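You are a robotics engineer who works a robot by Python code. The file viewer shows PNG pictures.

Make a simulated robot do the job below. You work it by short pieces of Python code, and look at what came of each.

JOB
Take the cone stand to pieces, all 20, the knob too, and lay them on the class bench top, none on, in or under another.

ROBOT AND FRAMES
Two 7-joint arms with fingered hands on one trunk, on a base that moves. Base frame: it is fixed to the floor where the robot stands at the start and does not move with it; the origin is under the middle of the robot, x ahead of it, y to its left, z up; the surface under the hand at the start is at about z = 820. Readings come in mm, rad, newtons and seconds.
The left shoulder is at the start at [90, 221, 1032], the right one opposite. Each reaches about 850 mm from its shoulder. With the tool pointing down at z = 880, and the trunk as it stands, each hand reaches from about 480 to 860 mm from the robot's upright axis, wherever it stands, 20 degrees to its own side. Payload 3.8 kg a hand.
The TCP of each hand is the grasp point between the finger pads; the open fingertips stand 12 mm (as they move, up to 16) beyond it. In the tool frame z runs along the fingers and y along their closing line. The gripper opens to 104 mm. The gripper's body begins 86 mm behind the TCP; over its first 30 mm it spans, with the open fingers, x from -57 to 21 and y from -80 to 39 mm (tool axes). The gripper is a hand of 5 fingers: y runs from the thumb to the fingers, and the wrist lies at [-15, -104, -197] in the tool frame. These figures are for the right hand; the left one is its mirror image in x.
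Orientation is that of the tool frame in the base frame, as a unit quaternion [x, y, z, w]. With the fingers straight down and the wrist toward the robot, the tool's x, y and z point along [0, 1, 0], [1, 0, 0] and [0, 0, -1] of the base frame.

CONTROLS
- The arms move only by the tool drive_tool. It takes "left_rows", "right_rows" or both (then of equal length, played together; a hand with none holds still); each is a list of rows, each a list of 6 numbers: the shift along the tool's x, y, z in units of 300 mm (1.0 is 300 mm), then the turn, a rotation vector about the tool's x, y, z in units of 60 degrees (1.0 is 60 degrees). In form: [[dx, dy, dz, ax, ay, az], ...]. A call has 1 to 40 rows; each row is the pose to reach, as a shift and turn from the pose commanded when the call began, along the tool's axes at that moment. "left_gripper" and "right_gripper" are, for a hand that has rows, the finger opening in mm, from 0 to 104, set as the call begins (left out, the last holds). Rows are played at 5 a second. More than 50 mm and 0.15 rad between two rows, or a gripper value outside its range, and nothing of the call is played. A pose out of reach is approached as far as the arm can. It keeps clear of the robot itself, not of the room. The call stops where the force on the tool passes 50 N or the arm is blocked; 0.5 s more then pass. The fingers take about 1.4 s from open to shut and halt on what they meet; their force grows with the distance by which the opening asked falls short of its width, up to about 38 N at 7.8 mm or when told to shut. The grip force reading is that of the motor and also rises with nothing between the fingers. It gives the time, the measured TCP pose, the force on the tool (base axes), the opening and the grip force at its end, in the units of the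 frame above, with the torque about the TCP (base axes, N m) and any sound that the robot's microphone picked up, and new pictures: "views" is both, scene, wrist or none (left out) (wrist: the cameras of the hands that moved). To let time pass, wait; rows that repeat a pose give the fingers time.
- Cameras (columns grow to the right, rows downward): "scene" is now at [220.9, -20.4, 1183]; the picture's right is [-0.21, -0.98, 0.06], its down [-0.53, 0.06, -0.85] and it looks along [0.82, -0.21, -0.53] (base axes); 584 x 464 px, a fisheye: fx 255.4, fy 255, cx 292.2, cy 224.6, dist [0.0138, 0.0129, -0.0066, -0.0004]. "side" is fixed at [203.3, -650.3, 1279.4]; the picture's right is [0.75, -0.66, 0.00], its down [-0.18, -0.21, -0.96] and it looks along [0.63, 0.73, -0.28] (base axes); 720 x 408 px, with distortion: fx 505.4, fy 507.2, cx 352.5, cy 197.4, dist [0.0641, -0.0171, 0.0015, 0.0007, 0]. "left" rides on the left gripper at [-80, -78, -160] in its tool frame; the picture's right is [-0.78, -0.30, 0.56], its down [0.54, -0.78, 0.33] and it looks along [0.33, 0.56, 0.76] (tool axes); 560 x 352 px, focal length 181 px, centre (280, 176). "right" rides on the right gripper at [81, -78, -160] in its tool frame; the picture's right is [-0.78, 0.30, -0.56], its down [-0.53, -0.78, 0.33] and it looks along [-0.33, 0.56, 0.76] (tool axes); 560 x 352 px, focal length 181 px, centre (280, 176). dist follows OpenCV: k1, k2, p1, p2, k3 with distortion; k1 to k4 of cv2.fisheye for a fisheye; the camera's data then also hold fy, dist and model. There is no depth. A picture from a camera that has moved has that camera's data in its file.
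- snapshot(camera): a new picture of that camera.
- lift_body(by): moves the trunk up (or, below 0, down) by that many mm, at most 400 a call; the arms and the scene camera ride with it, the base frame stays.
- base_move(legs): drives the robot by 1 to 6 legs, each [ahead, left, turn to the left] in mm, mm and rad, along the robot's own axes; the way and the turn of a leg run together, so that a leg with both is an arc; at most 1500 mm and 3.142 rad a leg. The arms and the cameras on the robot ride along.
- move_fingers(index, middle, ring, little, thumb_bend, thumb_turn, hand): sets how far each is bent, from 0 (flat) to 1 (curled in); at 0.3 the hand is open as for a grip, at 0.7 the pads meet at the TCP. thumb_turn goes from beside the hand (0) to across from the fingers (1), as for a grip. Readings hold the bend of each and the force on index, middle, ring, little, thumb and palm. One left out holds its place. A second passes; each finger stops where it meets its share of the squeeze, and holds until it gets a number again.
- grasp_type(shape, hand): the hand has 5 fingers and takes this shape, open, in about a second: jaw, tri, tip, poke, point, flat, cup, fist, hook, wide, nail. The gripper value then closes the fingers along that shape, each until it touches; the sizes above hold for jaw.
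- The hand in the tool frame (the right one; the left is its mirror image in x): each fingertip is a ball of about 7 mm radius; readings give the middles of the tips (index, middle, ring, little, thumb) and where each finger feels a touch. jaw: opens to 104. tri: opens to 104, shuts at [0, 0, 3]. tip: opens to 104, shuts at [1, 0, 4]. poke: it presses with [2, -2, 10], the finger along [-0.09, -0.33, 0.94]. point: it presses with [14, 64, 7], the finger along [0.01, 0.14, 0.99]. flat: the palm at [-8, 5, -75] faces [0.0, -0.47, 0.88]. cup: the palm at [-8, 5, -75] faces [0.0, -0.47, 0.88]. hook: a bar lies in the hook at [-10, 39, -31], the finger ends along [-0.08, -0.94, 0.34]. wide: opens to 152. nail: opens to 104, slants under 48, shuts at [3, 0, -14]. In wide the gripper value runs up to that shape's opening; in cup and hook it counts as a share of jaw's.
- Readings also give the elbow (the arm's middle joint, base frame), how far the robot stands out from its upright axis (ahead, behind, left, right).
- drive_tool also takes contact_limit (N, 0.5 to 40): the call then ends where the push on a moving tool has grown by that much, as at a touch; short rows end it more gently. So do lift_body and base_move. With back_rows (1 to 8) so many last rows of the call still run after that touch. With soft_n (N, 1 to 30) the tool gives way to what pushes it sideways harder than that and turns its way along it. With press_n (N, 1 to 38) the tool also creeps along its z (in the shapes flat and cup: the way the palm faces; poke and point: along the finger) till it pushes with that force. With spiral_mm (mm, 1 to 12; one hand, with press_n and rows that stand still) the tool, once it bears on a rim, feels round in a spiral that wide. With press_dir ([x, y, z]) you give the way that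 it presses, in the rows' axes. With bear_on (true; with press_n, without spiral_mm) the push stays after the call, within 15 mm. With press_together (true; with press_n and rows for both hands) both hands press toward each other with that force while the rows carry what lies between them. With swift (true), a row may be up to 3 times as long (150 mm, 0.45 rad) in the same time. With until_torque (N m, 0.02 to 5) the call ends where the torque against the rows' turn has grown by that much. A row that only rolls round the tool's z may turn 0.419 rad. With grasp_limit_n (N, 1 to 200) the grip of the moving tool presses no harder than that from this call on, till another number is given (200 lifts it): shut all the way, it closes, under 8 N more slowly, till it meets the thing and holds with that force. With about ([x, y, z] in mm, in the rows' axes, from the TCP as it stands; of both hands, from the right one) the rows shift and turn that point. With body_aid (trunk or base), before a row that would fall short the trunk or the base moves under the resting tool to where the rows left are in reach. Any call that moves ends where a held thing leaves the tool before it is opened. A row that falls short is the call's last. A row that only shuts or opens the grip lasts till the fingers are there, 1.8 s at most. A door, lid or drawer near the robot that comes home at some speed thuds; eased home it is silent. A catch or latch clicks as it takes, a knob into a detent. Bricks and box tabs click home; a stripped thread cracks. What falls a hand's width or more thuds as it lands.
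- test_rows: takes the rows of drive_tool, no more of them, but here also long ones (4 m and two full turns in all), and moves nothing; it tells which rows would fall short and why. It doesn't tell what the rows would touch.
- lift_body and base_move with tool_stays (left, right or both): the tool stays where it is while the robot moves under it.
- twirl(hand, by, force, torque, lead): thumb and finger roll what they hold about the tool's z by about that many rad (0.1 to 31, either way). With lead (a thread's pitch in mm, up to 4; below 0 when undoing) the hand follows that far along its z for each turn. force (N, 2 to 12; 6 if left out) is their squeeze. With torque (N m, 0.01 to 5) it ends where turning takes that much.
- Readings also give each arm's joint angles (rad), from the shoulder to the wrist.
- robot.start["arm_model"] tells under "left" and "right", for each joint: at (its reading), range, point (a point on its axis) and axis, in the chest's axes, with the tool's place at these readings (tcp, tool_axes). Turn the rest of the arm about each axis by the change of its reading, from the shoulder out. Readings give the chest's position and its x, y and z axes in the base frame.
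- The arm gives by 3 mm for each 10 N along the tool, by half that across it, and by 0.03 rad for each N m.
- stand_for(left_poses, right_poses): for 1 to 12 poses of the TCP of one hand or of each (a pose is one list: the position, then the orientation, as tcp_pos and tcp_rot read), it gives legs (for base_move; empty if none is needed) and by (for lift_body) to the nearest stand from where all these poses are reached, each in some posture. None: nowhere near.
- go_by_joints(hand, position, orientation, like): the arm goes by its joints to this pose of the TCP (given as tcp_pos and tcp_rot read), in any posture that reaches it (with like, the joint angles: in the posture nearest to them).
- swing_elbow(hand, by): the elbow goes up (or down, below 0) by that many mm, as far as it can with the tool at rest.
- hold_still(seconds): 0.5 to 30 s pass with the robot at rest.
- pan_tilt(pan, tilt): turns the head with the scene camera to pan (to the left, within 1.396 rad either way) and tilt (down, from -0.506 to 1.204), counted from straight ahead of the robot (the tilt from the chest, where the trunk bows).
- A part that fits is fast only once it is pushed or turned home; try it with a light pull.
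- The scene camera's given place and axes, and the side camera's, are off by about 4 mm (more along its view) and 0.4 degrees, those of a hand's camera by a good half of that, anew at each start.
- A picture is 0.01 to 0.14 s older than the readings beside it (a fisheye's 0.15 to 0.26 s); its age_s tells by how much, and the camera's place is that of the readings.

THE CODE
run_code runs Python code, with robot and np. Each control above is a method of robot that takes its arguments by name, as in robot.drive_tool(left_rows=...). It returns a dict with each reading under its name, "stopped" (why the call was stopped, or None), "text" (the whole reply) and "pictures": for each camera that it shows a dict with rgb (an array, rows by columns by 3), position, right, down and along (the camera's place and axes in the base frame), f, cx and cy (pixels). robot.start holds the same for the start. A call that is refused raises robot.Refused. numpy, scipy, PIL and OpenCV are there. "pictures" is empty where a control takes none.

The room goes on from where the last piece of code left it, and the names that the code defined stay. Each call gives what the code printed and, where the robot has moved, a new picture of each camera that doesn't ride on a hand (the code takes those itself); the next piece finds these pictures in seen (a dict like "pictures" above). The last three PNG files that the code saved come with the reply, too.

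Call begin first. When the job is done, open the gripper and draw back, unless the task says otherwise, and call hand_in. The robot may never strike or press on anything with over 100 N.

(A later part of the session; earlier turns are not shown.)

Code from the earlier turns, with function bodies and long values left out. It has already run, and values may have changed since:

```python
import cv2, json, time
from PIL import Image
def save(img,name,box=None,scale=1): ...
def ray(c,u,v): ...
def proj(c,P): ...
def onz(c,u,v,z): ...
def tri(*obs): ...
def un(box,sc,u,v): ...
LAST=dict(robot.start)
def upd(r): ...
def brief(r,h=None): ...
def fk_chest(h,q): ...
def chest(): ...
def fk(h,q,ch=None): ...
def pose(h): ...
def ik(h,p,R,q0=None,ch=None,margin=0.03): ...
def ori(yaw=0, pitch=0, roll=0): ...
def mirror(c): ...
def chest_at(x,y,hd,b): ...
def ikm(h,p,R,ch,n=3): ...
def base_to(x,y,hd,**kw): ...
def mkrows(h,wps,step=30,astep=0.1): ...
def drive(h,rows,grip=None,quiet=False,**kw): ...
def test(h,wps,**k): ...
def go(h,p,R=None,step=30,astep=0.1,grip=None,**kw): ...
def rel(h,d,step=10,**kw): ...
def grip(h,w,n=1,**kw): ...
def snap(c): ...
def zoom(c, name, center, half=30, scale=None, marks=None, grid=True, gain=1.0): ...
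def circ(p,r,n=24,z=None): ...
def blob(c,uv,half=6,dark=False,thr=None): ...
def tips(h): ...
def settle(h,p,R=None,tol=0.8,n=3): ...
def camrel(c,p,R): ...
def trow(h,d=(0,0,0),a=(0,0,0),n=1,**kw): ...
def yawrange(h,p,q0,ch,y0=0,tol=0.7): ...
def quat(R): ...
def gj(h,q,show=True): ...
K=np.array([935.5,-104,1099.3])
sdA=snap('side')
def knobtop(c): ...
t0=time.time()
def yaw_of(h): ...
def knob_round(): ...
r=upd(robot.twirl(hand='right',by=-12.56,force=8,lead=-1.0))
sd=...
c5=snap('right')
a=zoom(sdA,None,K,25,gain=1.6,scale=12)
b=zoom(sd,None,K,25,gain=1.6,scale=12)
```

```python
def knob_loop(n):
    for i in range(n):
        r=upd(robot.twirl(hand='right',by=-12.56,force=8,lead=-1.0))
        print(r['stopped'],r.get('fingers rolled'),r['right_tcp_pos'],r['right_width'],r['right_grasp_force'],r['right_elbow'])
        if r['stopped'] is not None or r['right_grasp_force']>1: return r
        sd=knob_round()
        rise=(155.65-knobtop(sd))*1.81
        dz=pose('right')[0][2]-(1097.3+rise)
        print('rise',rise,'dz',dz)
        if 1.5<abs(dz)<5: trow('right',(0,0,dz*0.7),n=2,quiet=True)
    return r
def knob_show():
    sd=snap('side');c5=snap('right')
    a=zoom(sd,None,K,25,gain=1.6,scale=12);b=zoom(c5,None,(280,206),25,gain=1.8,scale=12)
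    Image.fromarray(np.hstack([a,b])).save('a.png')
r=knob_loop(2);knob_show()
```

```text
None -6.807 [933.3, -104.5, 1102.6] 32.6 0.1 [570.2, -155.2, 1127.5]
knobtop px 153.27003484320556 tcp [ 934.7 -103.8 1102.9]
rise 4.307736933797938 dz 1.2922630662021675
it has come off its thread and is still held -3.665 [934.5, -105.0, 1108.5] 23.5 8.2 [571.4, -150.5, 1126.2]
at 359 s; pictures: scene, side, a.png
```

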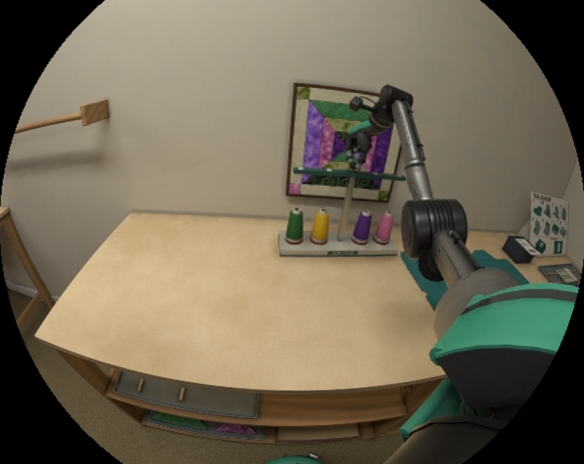

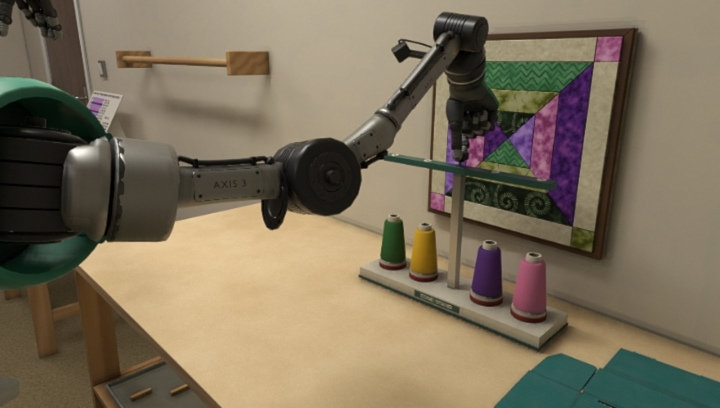

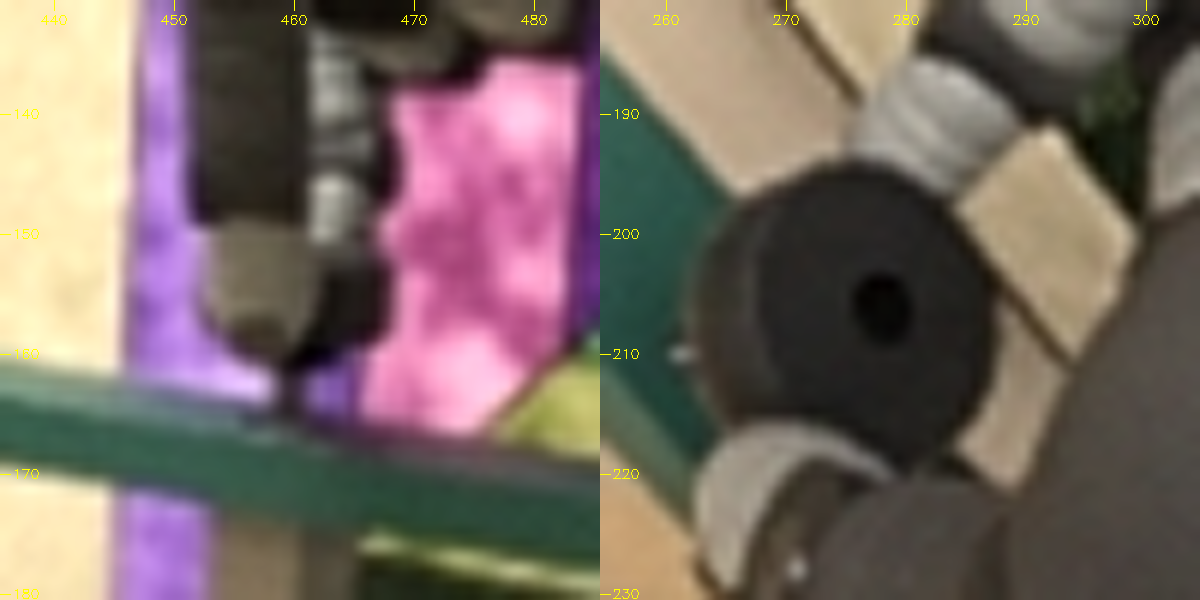

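```python
r=rel('right',[0,0,12],step=3,contact_limit=4)
r=rel('right',[0,0,25],step=6)
knob_show()
print(test('right',[([780,100,1120],ori(25)),([620,400,1000],ori(45)),([620,400,835],ori(45))],step=40)['text'])
```

```text
t=360.2 stop=None
  right: p=[935.2, -104.4, 1121.8] q=[0.556, 0.831, -0.012, -0.002] F=[-0.2, 0.8, -0.3] T=[0.02, 0.01, -0.02] w=22.8 g=5.1 ff=[5.3, 0.0, 0.0, 0.1, 5.3, 0.0]
  right_touch: [[0.3, 13.8, 3.6], None, None, None, [0.0, -15.0, 2.3]]
  right joints allow a turn about the tool's z of: [1.396, -0.349]
t=361.5 stop=None
  right: p=[933.6, -104.2, 1146.8] q=[0.556, 0.831, -0.012, -0.002] F=[0.0, 0.2, -0.5] T=[0.02, 0.01, 0.0] w=22.8 g=5.4 ff=[5.3, 0.0, 0.0, 0.0, 5.3, 0.0]
  right_touch: [[0.0, 14.4, 5.1], None, None, None, [0.3, -14.3, 4.0]]
  right joints allow a turn about the tool's z of: [1.396, -0.349]
every row is in reach
right fingertips at the last pose, as now bent (base frame): [[633.0, 412.0, 830.0], [626.0, 392.0, 892.0], [635.0, 378.0, 898.0], [643.0, 369.0, 904.0], [606.0, 385.0, 831.0]]
at 362 s; pictures: scene, side, a.png
```

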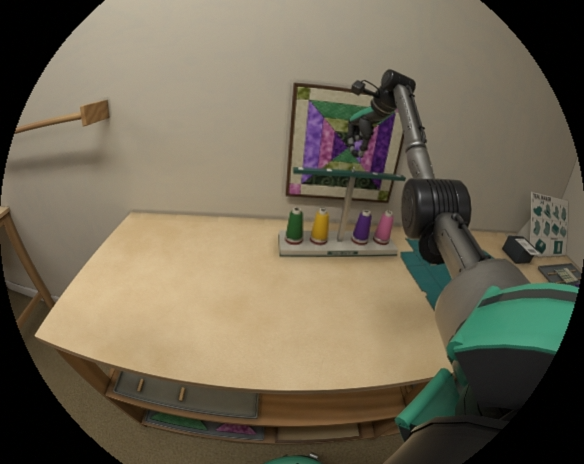

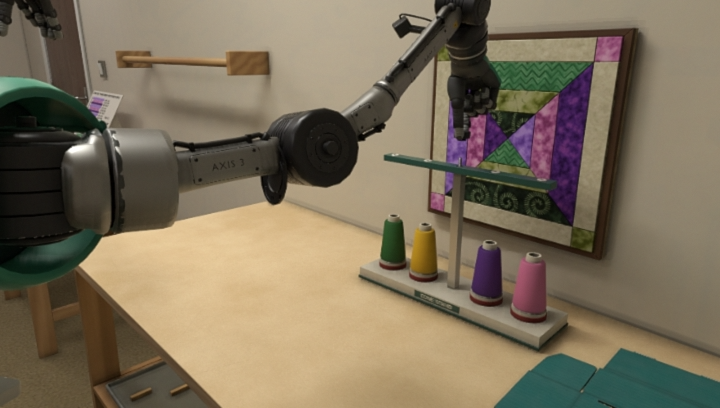

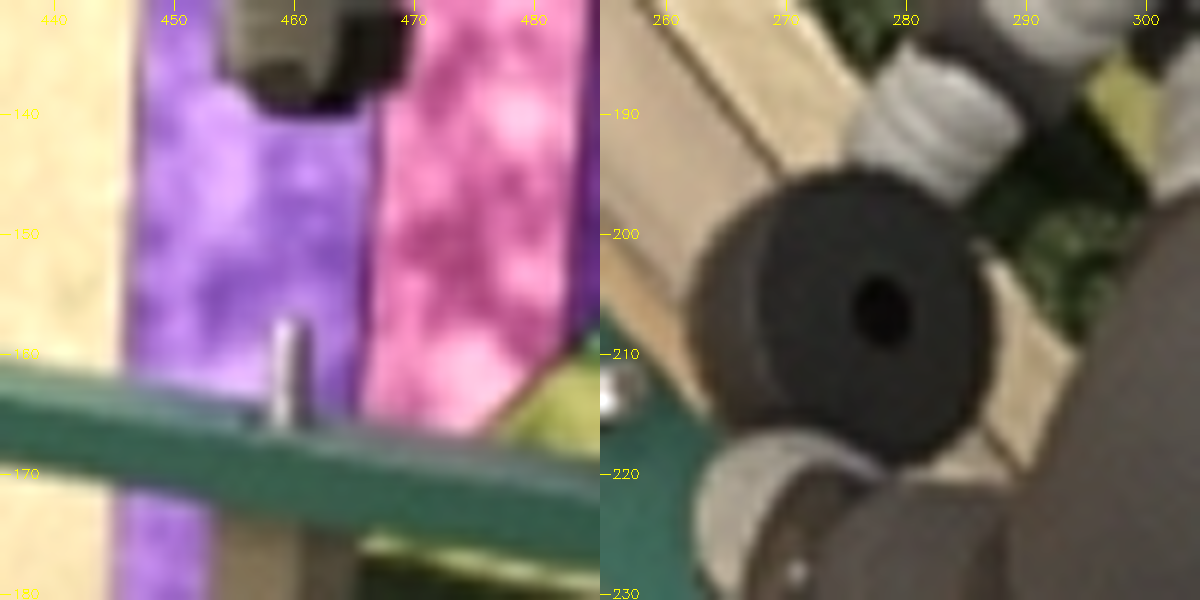

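```python
def path(h,wps,step=30,astep=0.1,**kw):
    rows=mkrows(h,wps,step,astep)
    assert len(rows)<=40,len(rows)
    return drive(h,rows,**kw)
r=path('right',[([780,100,1120],ori(25)),([620,400,1000],ori(45)),([620,400,860],ori(45),20)],step=25)
print(r['right_elbow'],r['chest position'])
r=go('right',[620,400,825],ori(45),step=3,contact_limit=3)
c=snap('right');zoom(c,'a.png',(280,206),40,gain=1.3)
```

```text
t=368.5 stop=None
  right: p=[619.4, 399.6, 858.1] q=[0.381, 0.925, 0.0, 0.001] F=[-0.2, -0.4, -1.2] T=[0.01, -0.01, -0.02] w=23.5 g=4.8 ff=[5.1, 0.0, 0.0, 0.2, 5.1, 0.0]
  right_touch: [[0.3, 13.9, 3.4], None, None, None, [1.4, -14.1, 2.5]]
  right joints allow a turn about the tool's z of: [1.396, -1.571]
[496.5, -2.6, 984.3] [124.6, 56.6, 1163.2]
t=371.2 stop=stopped in row 11 (right hand): the force on the tool changed by as much as was asked; the commanded pose now lies on the row's line, as far along as the tool got
  right: p=[619.5, 400.7, 835.5] q=[0.381, 0.925, 0.0, 0.001] F=[1.1, 0.2, -0.6] T=[0.0, -0.02, -0.02] w=22.4 g=5.3 ff=[4.9, 0.0, 0.0, 0.0, 4.8, 0.0]
  right_touch: [[0.1, 14.3, 3.9], None, None, None, [1.1, -15.6, 3.4]]
  right joints allow a turn about the tool's z of: [1.396, -1.396]
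  stopped in row 11 (right hand): the force on the tool changed by as much as was asked; the commanded pose now lies on the row's line, as far along as the tool got
a.png origin (240, 166) scale 11
at 371 s; pictures: scene, side, a.png
```

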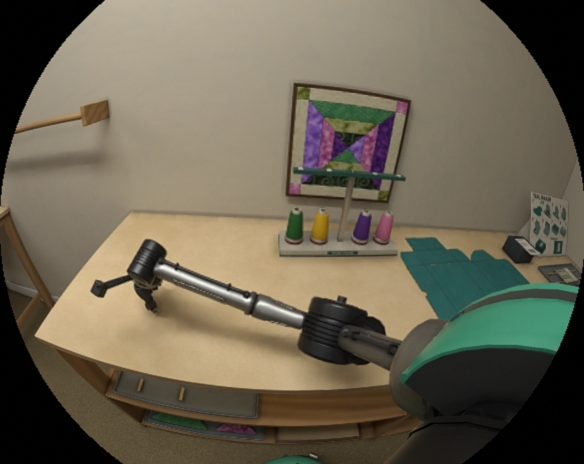

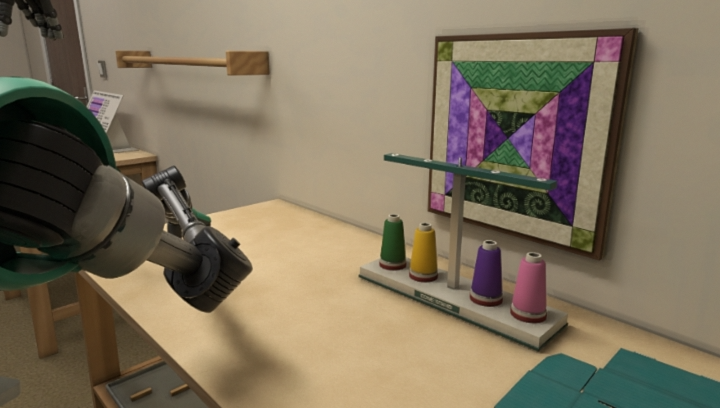

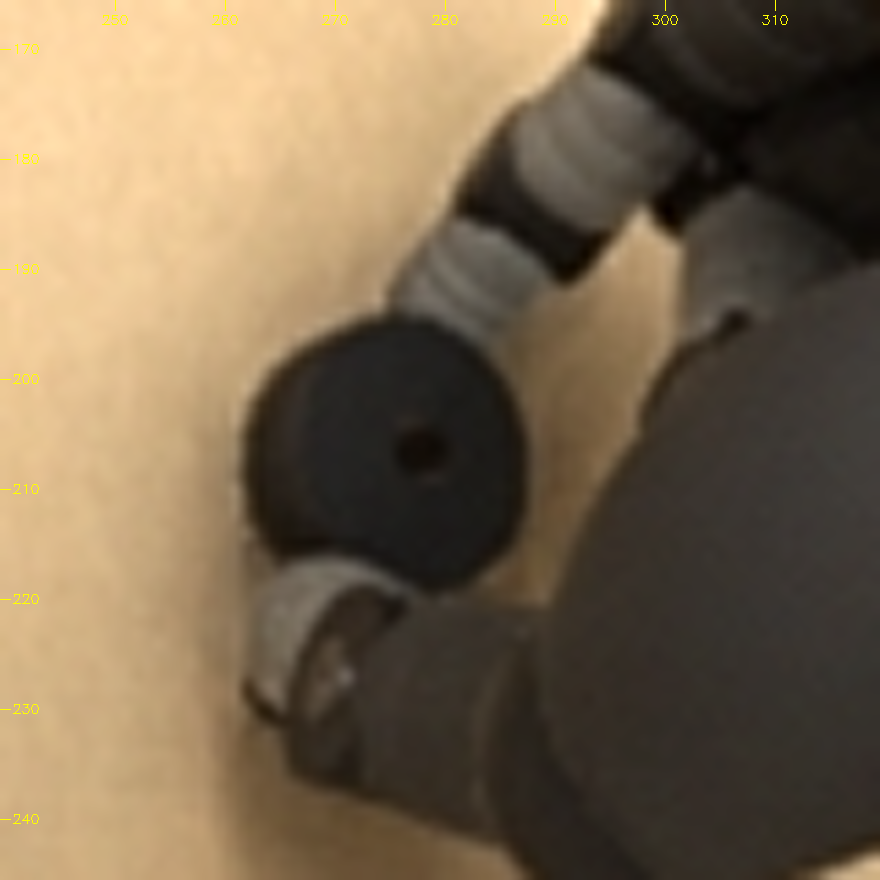

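```python
r=rel('right',[0,0,-0.7],quiet=True)
r=grip('right',50,n=4,quiet=True)
r=rel('right',[0,0,30],step=8,quiet=True)
r=rel('right',[0,0,130],step=30,quiet=True)
r=upd(robot.swing_elbow(hand='right',by=120));print(r['right_elbow'],r['right_joint angles'])
ck=snap('right');save(ck,'a.png',None,2)
PLACED={'knob':(620,400)}
r=path('right',[([760,100,1170],ori(20)),([900,-103,1170],ori(5))],step=35)
print(r['right_elbow'])
cb=snap('right');save(cb,'b.png',None,2)
```

```text
[561.1, -10.9, 1153.7] [1.669, 0.384, -1.429, 1.464, 1.018, -1.29, 0.929]
t=383.1 stop=None
  right: p=[897.6, -103.3, 1169.8] q=[0.676, 0.737, 0.0, -0.001] F=[0.0, 0.1, -0.4] T=[-0.01, -0.01, 0.01] w=49.4 g=0.0 ff=[0.0, 0.0, 0.0, 0.0, 0.0, 0.0]
  right joints allow a turn about the tool's z of: [1.396, -0.873]
[535.3, -241.9, 1203.1]
at 383 s; pictures: scene, side, a.png, b.png
```

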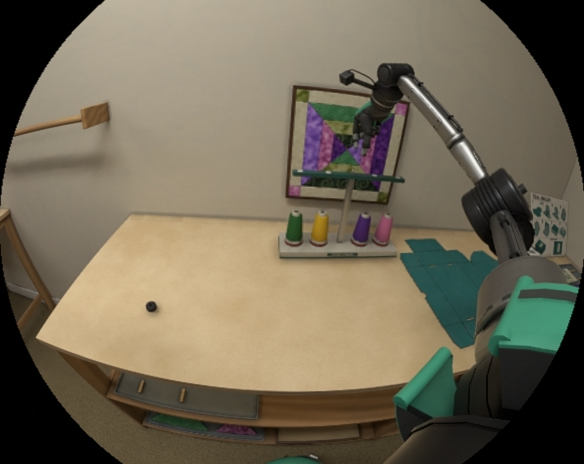

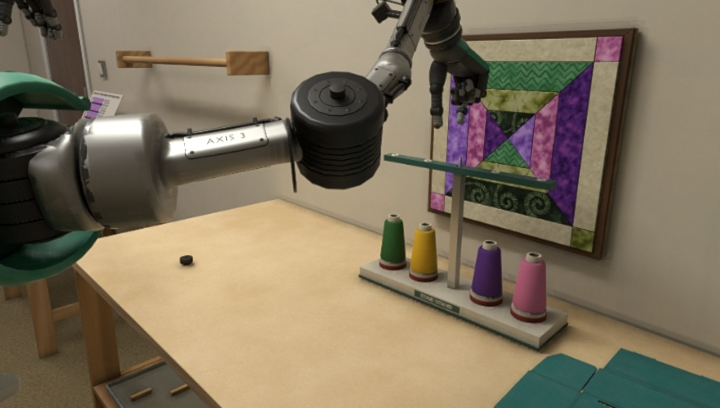

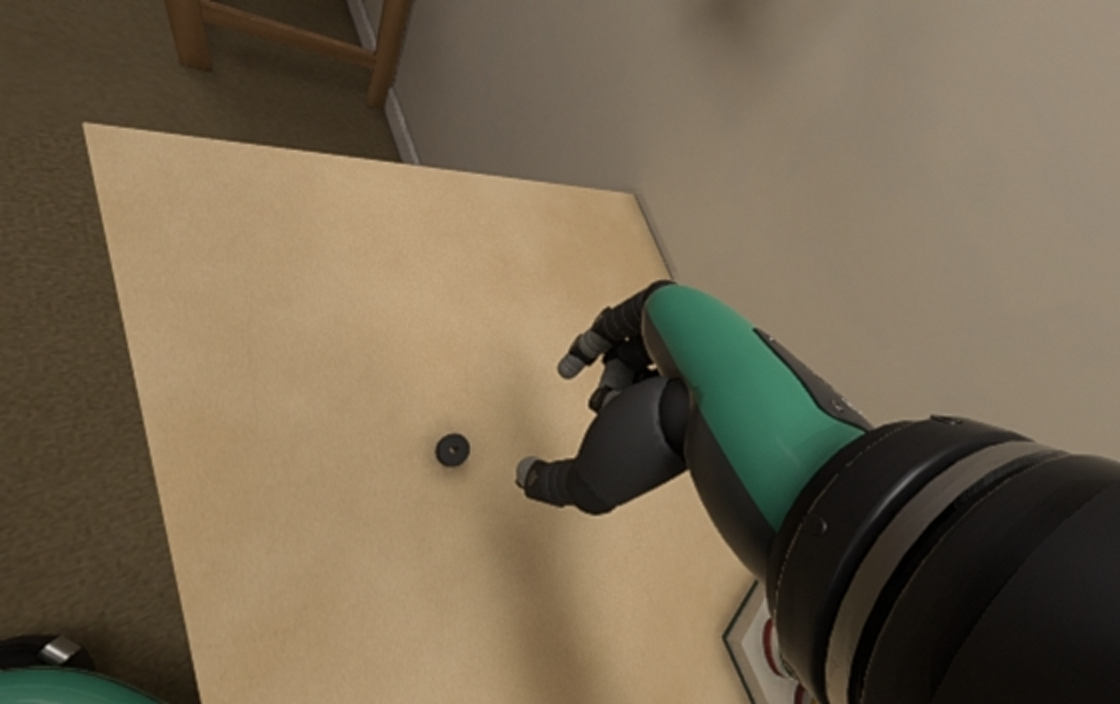

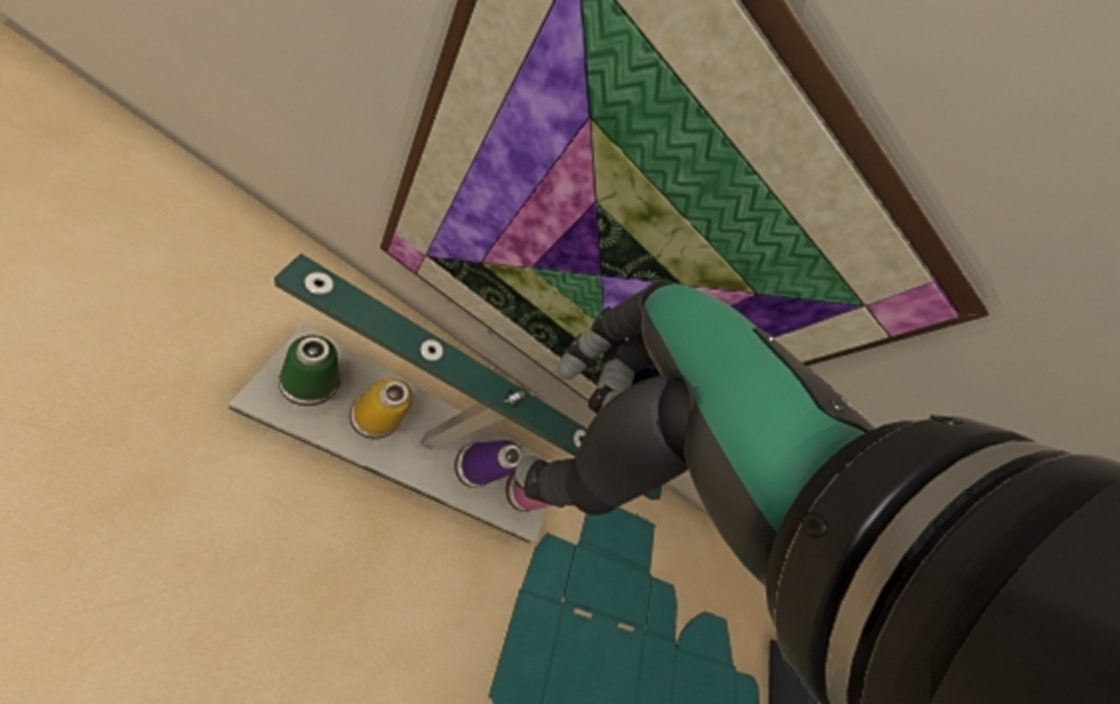

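```python
zoom(cb,'a.png',(257,198),25,gain=1.3)
zoom(cb,'b.png',(155,140),25,gain=1.3)
sd=snap('side');zoom(sd,'c.png',(470,172),(90,30),gain=1.5)
for uv in [(151,127),(138,139.5)]: print(onz(cb,*uv,1084))
print(onz(cb,*blob(cb,(159,141),10),1085),onz(cb,*blob(cb,(215.5,174.5),8),1085))
print([onz(ck,u/2,v/2,821.5) for u,v in [(84,122),(636,195),(200,700),(452,450)]])
```

```text
a.png origin (232, 173) scale 18
b.png origin (130, 115) scale 18
c.png origin (380, 142) scale 5
[ 932.55   63.93 1084.  ]
[ 909.46   61.41 1084.  ]
[ 922.63   45.32 1085.  ] [ 929.73  -33.23 1085.  ]
[array([442.15, 708.18, 821.5 ]), array([1080.46,  723.  ,  821.5 ]), array([450.74, 318.88, 821.5 ]), array([625.77, 401.98, 821.5 ])]
at 383 s; pictures: a.png, b.png, c.png
```

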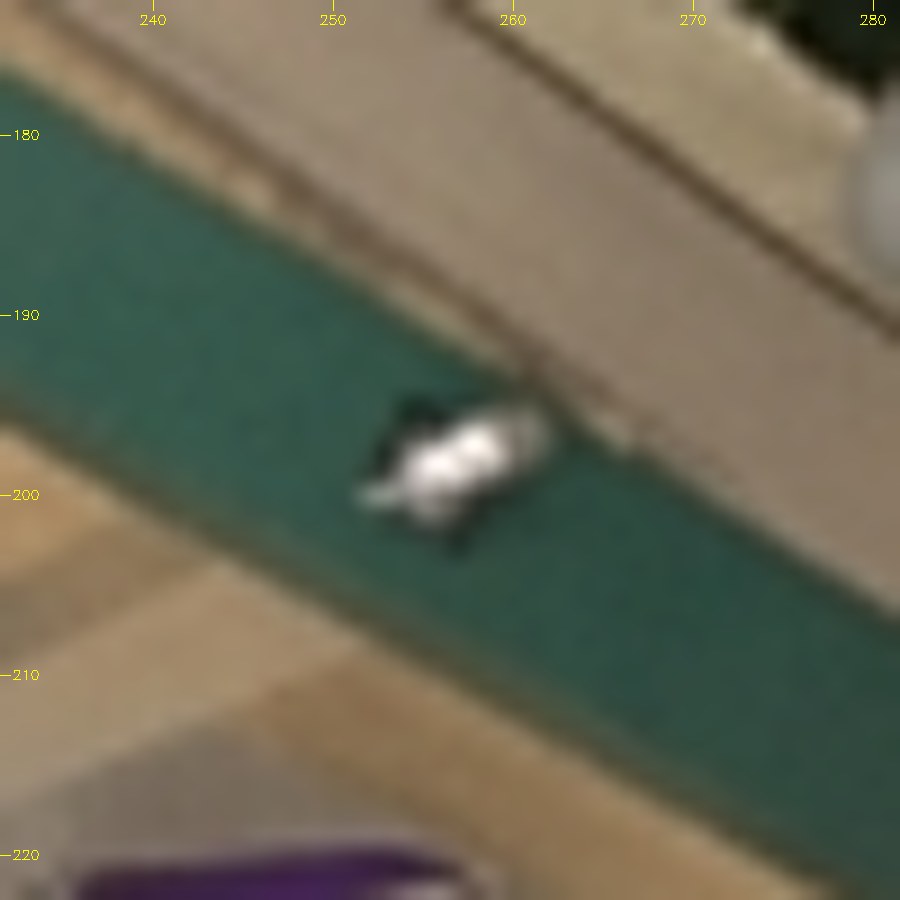

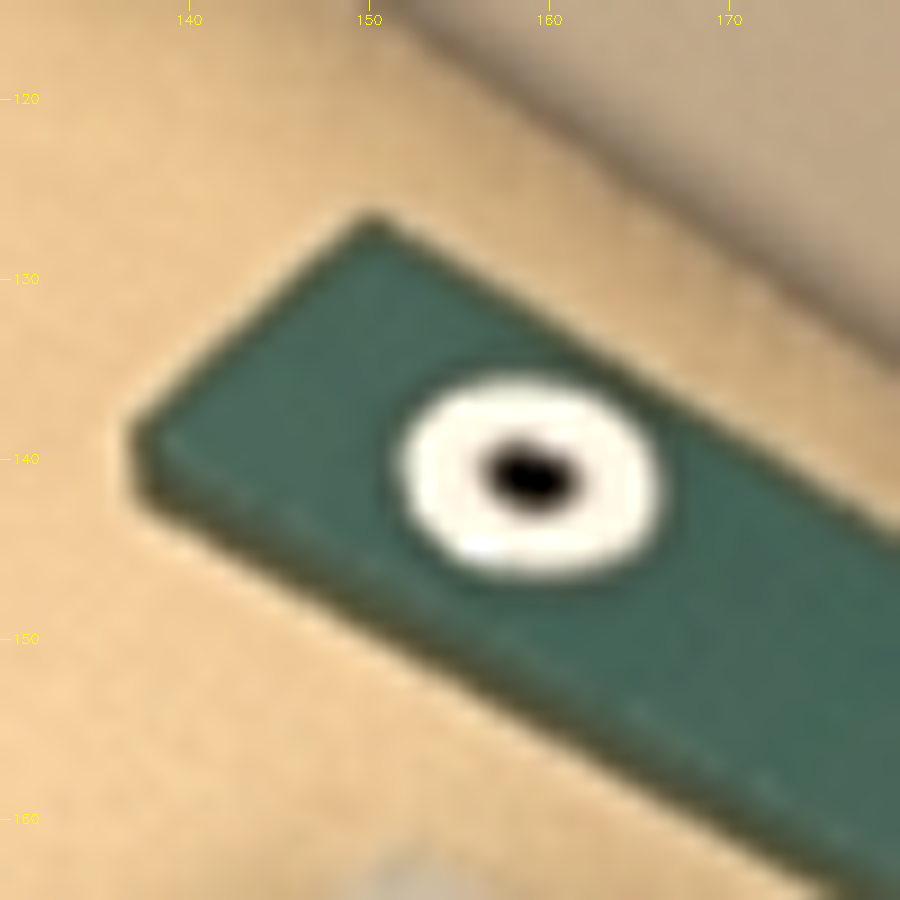

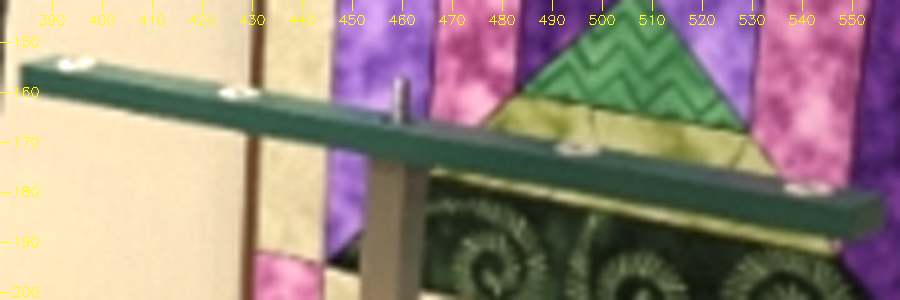

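```python
r=upd(robot.grasp_type(shape='tri',hand='right'));print(r['right_fingertips'])
r=go('right',[935.3,-103.3,1125],ori(5),step=15,grip=52,quiet=True)
r=upd(robot.hold_still(seconds=0.5))
print(pose('right')[0],LAST['right_fingertips'])
r=go('right',[935.3,-103.3,1082.5],ori(5),step=5,contact_limit=4)
print(tips('right'))
c=snap('right');sd=snap('side')
zoom(c,'a.png',(275,208),45,gain=1.5);zoom(sd,'b.png',K,35,gain=1.5,marks=tips('right'))
```

```text
[[8.2, 56.8, 2.9], [-9.6, 53.3, 3.8], [-25.8, -7.6, -56.4], [-35.8, -8.4, -61.8], [-0.2, -58.0, 2.3]]
[ 937.6 -104.5 1126. ] [[8.3, 33.2, 3.5], [-8.8, 32.9, 3.8], [-25.0, -6.6, -54.6], [-37.0, -7.8, -61.9], [-0.7, -34.0, 2.9]]
t=388.2 stop=None
  right: p=[934.2, -101.9, 1082.0] q=[0.676, 0.737, -0.001, 0.0] F=[0.1, 0.7, -0.1] T=[0.02, 0.0, 0.03] w=51.6 g=0.2 ff=[0.1, 0.0, 0.1, 0.0, 0.0, 0.1]
  right joints allow a turn about the tool's z of: [1.222, -0.698]
[[ 966.56  -90.77 1078.44]
 [ 966.76 -108.22 1077.77]
 [ 928.48 -127.61 1137.05]
 [ 929.57 -138.95 1143.56]
 [ 900.38 -105.53 1079.15]]
a.png origin (230, 163) scale 10
b.png origin (426, 121) scale 12
at 388 s; pictures: scene, side, a.png, b.png
```

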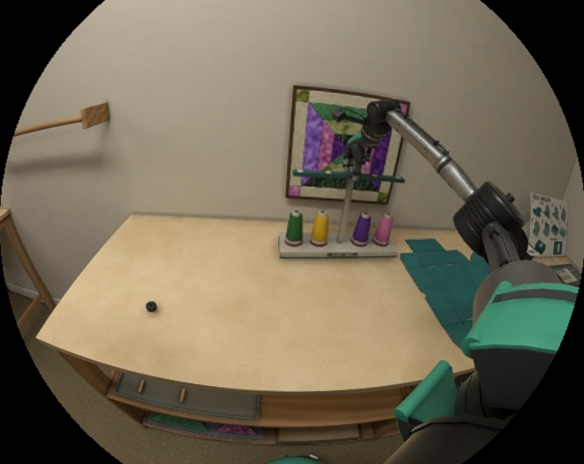

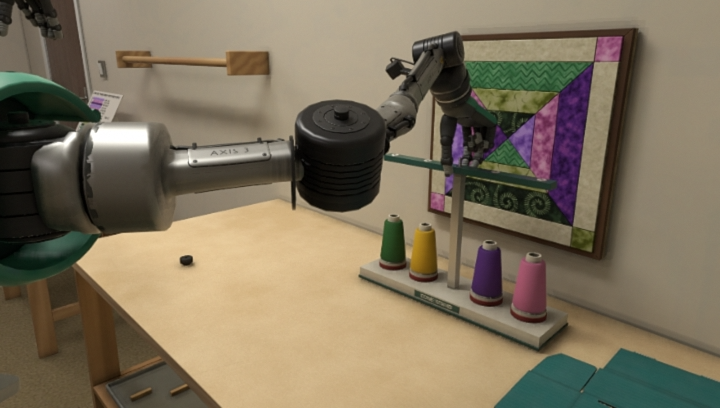

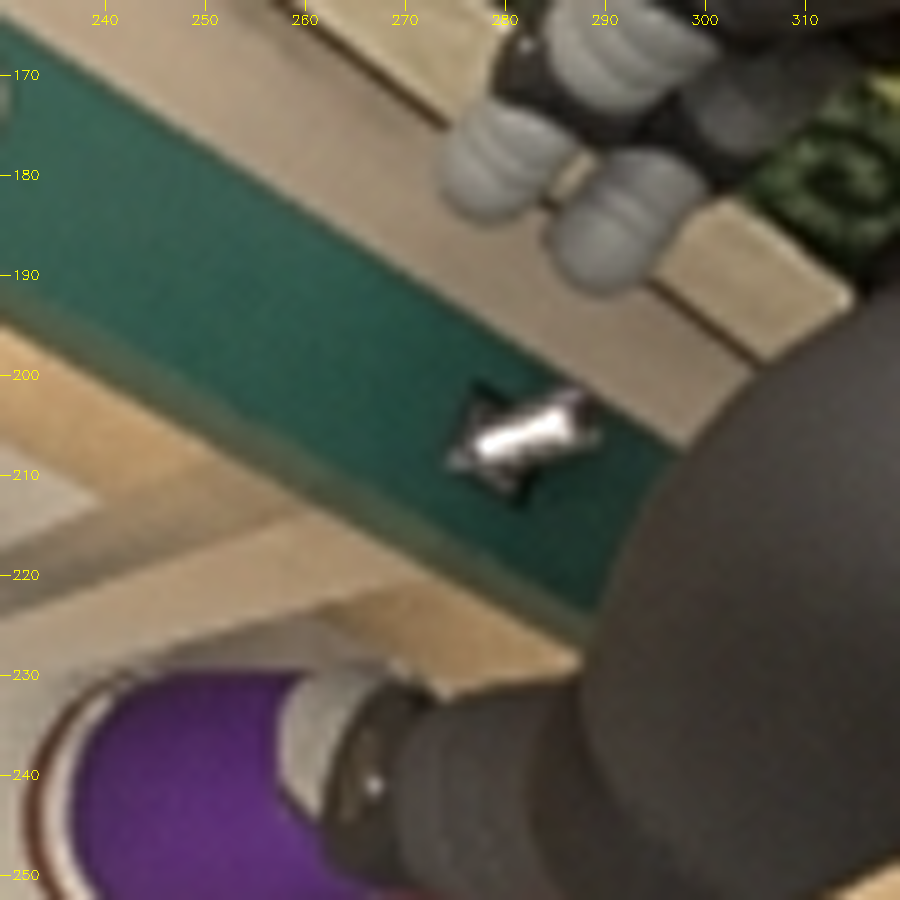

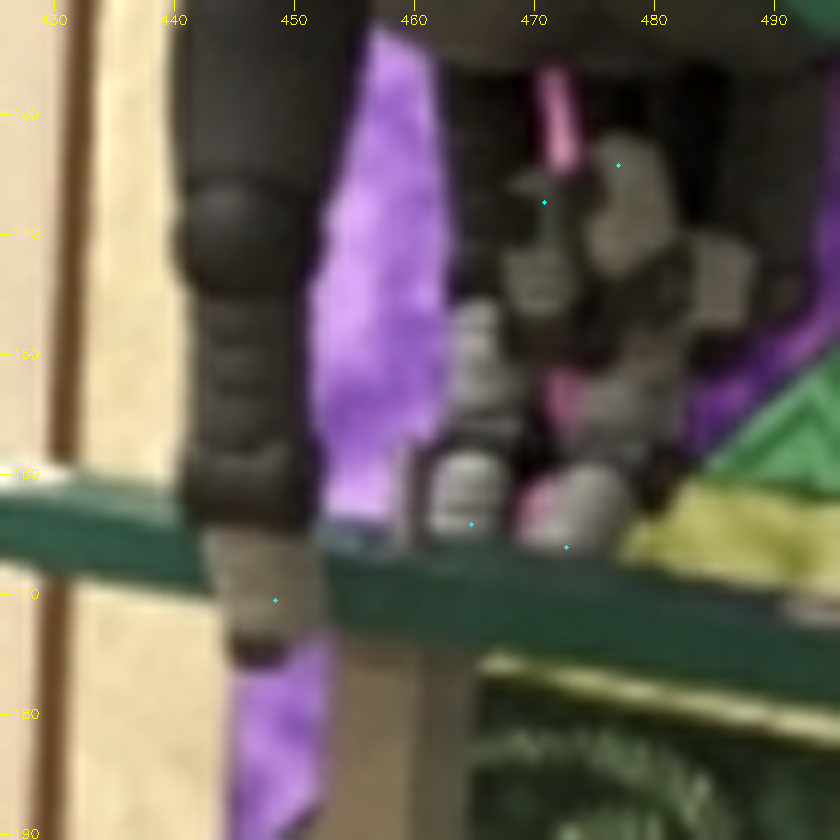

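```python
r=trow('right',(0,0.5,-0.7),quiet=True)
r=grip('right',0,n=4,grasp_limit_n=14)
print(r['right_fingertips'])
r=rel('right',[0,0,14],step=2,contact_limit=6)
sd=snap('side');zoom(sd,'a.png',(470,220),(110,100),gain=1.3)
```

```text
t=391.4 stop=None
  right: p=[935.6, -103.0, 1082.0] q=[0.677, 0.736, 0.0, -0.001] F=[1.4, 1.0, -0.4] T=[0.0, -0.05, 0.0] w=17.4 g=13.9 ff=[8.6, 5.7, 0.1, 0.1, 12.4, 0.0]
  left_mean force: [-0.1, 0.13, 0.02]
  right_mean force: [0.93, 0.23, 0.05]
  right_touch: [[9.0, 10.0, 4.9], [-9.7, 9.2, 3.8], None, None, [0.4, -14.8, 3.3]]
  right joints allow a turn about the tool's z of: [1.222, -0.698]
[[8.6, 13.7, 4.3], [-10.2, 15.2, 3.7], [-25.5, -6.8, -62.9], [-36.2, -8.2, -68.7], [-0.4, -18.8, 2.1]]
t=393.3 stop=None
  right: p=[937.0, -102.5, 1096.1] q=[0.677, 0.736, 0.0, -0.001] F=[-0.1, 0.3, -0.4] T=[0.03, 0.0, 0.02] w=16.7 g=14.0 ff=[7.9, 5.5, 0.1, 0.0, 13.4, 0.1]
  right_touch: [[9.0, 9.8, 4.9], [-10.3, 10.0, 3.4], None, None, [-0.5, -13.9, 3.1]]
  right joints allow a turn about the tool's z of: [1.222, -0.698]
a.png origin (360, 120) scale 4
at 393 s; pictures: scene, side, a.png
```

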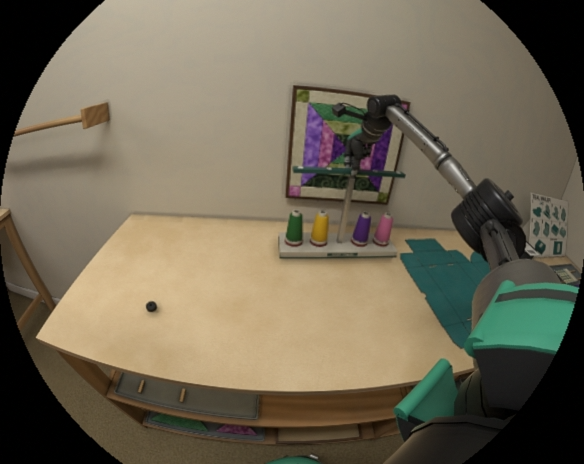

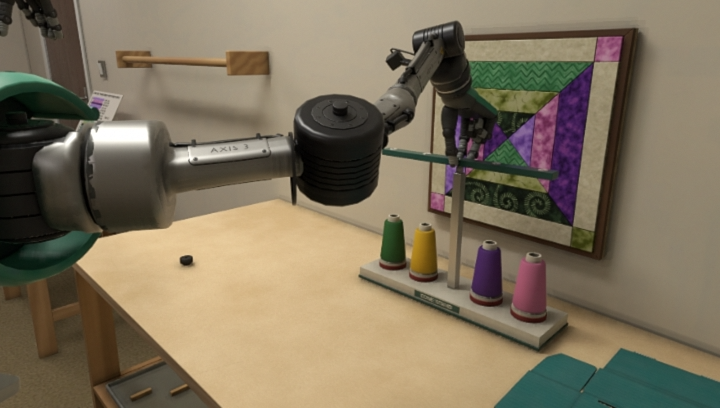

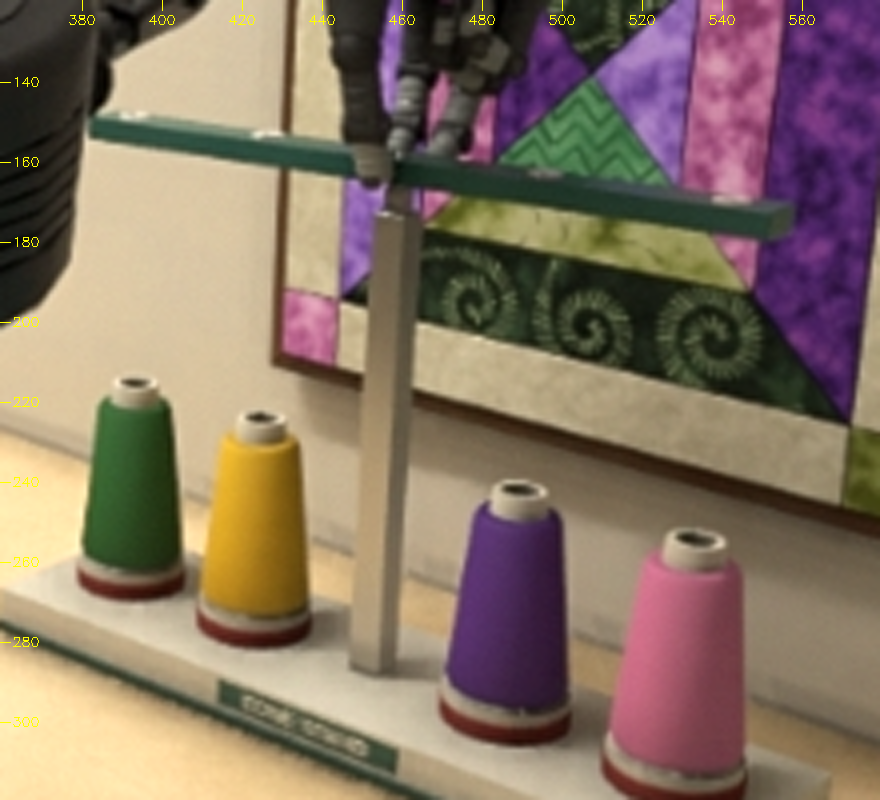

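```python
r=rel('right',[0,0,32],step=4,contact_limit=6)
W=[([780,-20,1130],ori(5)),([600,170,1020],ori(5)),([540,200,900],ori(3)),([540,200,830],ori(3))]
print(test('right',W,step=30)['text'])
```

```text
t=395.4 stop=None
  right: p=[936.3, -102.9, 1128.6] q=[0.677, 0.736, 0.0, -0.001] F=[0.3, 0.3, -0.9] T=[-0.01, 0.01, -0.02] w=16.4 g=13.7 ff=[8.3, 5.1, 0.0, 0.0, 13.5, 0.0]
  right_touch: [[9.1, 9.4, 5.2], [-9.4, 10.1, 3.8], None, None, [1.5, -14.3, 3.5]]
  right joints allow a turn about the tool's z of: [1.047, -0.698]
every row is in reach
right fingertips at the last pose, as now bent (base frame): [[552.0, 210.0, 826.0], [553.0, 192.0, 827.0], [535.0, 175.0, 897.0], [535.0, 163.0, 901.0], [519.0, 200.0, 828.0]]
at 395 s; pictures: scene, side
```

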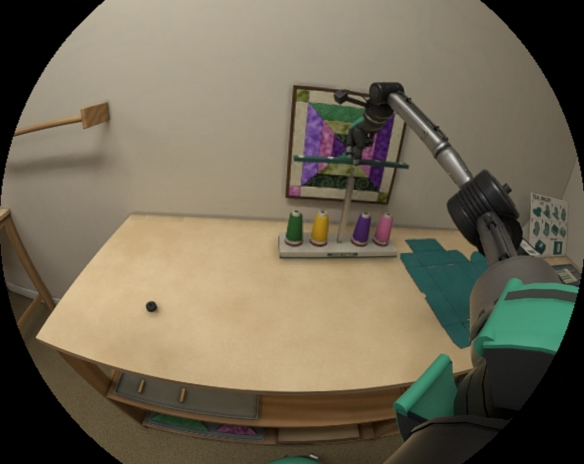

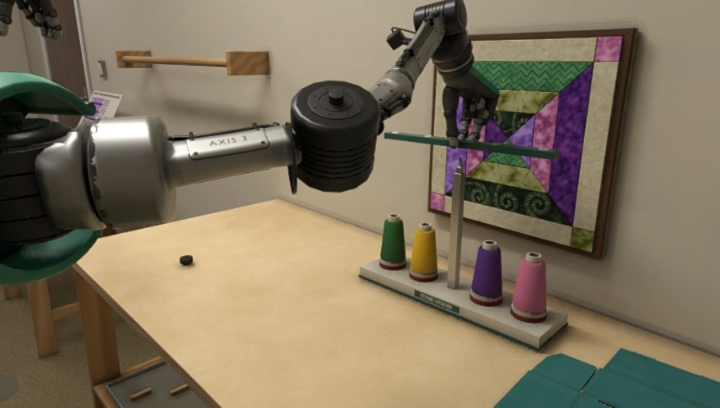

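```python
r=path('right',[([800,-60,1130],ori(5)),([700,100,1020],ori(5))],step=20,quiet=True);print(r['right_elbow'])
r=path('right',[([620,180,930],ori(5))],step=20,quiet=True);print(r['right_elbow'])
r=path('right',[([540,200,870],ori(3))],step=15);print(r['right_elbow'])
c=snap('right');save(c,'a.png',None,2)
```

```text
[541.0, -241.2, 1159.6]
[560.7, -171.2, 1116.3]
t=403.4 stop=None
  right: p=[539.7, 199.0, 868.5] q=[0.688, 0.726, -0.001, 0.0] F=[-0.2, -0.6, -0.7] T=[-0.04, -0.04, -0.04] w=16.8 g=13.9 ff=[8.1, 5.5, 0.0, 0.0, 14.0, 0.0]
  right_touch: [[9.1, 9.7, 3.8], [-8.7, 9.9, 4.0], None, None, [0.0, -14.0, 3.6]]
  right joints allow a turn about the tool's z of: [1.047, -4.712]
[564.6, -128.3, 1090.5]
at 403 s; pictures: scene, side, a.png
```

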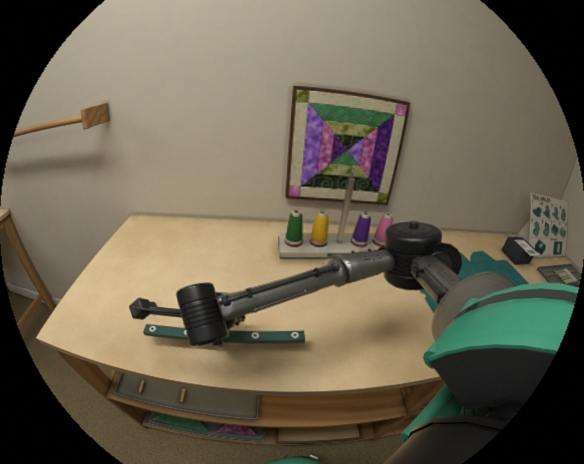

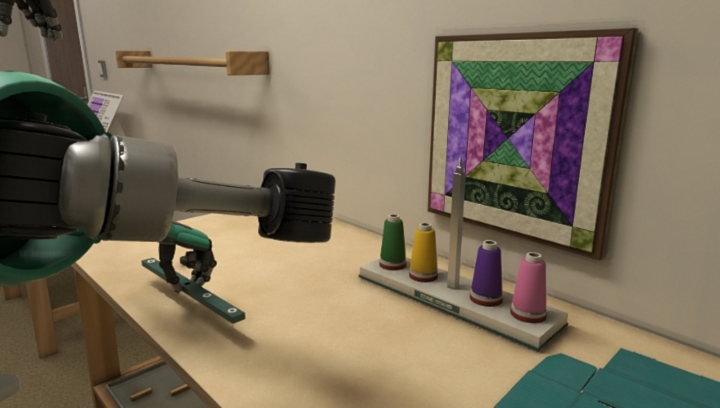

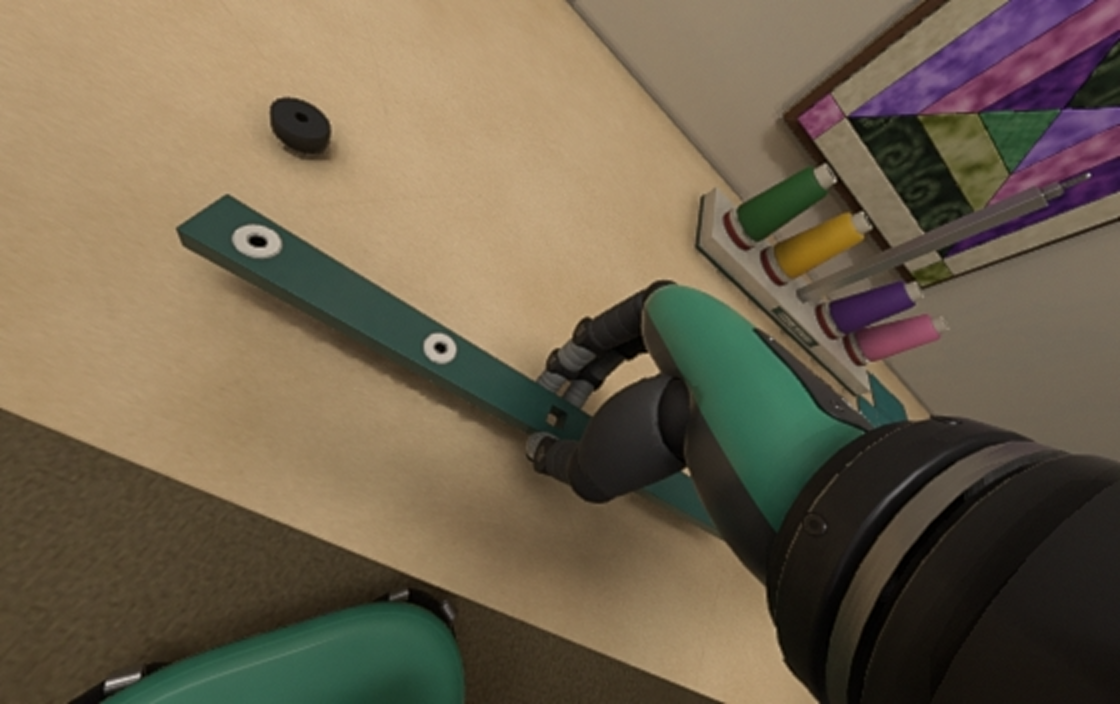

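```python
def setdown(h,zexp,openw,lim=3,up=40,**kw):
    p=pose(h)[0]
    if p[2]>zexp+12: go(h,[p[0],p[1],zexp+10],None,step=8,quiet=True,contact_limit=6)
    p=pose(h)[0]
    r=go(h,[p[0],p[1],zexp-8],None,step=2,contact_limit=lim,quiet=True)
    return r
r=setdown('right',833,50)
assert r['stopped']
r=rel('right',[0,0,-0.5],quiet=True)
r=grip('right',50,n=4,quiet=True)
r=rel('right',[0,0,30],step=8,quiet=True)
r=rel('right',[40,0,120],step=30,quiet=True)
PLACED['bar']=(540,200)
c=snap('right');save(c,'a.png',None,2)
r=path('right',[([760,-20,1150],ori(5)),([880,-103,1150],ori(5))],step=35)
cp=snap('right');save(cp,'b.png',None,2)
sd=snap('side');zoom(sd,'c.png',(457,225),(40,75),gain=1.3,scale=7)
```

```text
t=407.2 stop=stopped in row 9 (right hand): the force on the tool changed by as much as was asked; the commanded pose now lies on the row's line, as far along as the tool got
  right: p=[540.9, 199.9, 831.7] q=[0.687, 0.727, 0.001, -0.001] F=[-0.7, -0.7, -1.1] T=[0.04, 0.02, -0.04] w=16.8 g=13.9 ff=[8.2, 5.6, 0.1, 0.0, 13.8, 0.0]
  right_touch: [[9.3, 9.9, 4.3], [-9.7, 9.9, 4.5], None, None, [0.7, -13.5, 3.3]]
  right joints allow a turn about the tool's z of: [1.047, -4.712]
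  stopped in row 9 (right hand): the force on the tool changed by as much as was asked; the commanded pose now lies on the row's line, as far along as the tool got
t=415.5 stop=None
  right: p=[880.3, -100.0, 1152.2] q=[0.674, 0.739, 0.0, 0.001] F=[-0.1, 1.0, 0.0] T=[0.02, -0.02, -0.02] w=49.9 g=0.1 ff=[0.1, 0.0, 0.0, 0.0, 0.1, 0.1]
  right joints allow a turn about the tool's z of: [1.571, -1.222]
c.png origin (417, 150) scale 7
at 416 s; pictures: scene, side, a.png, b.png, c.png
```

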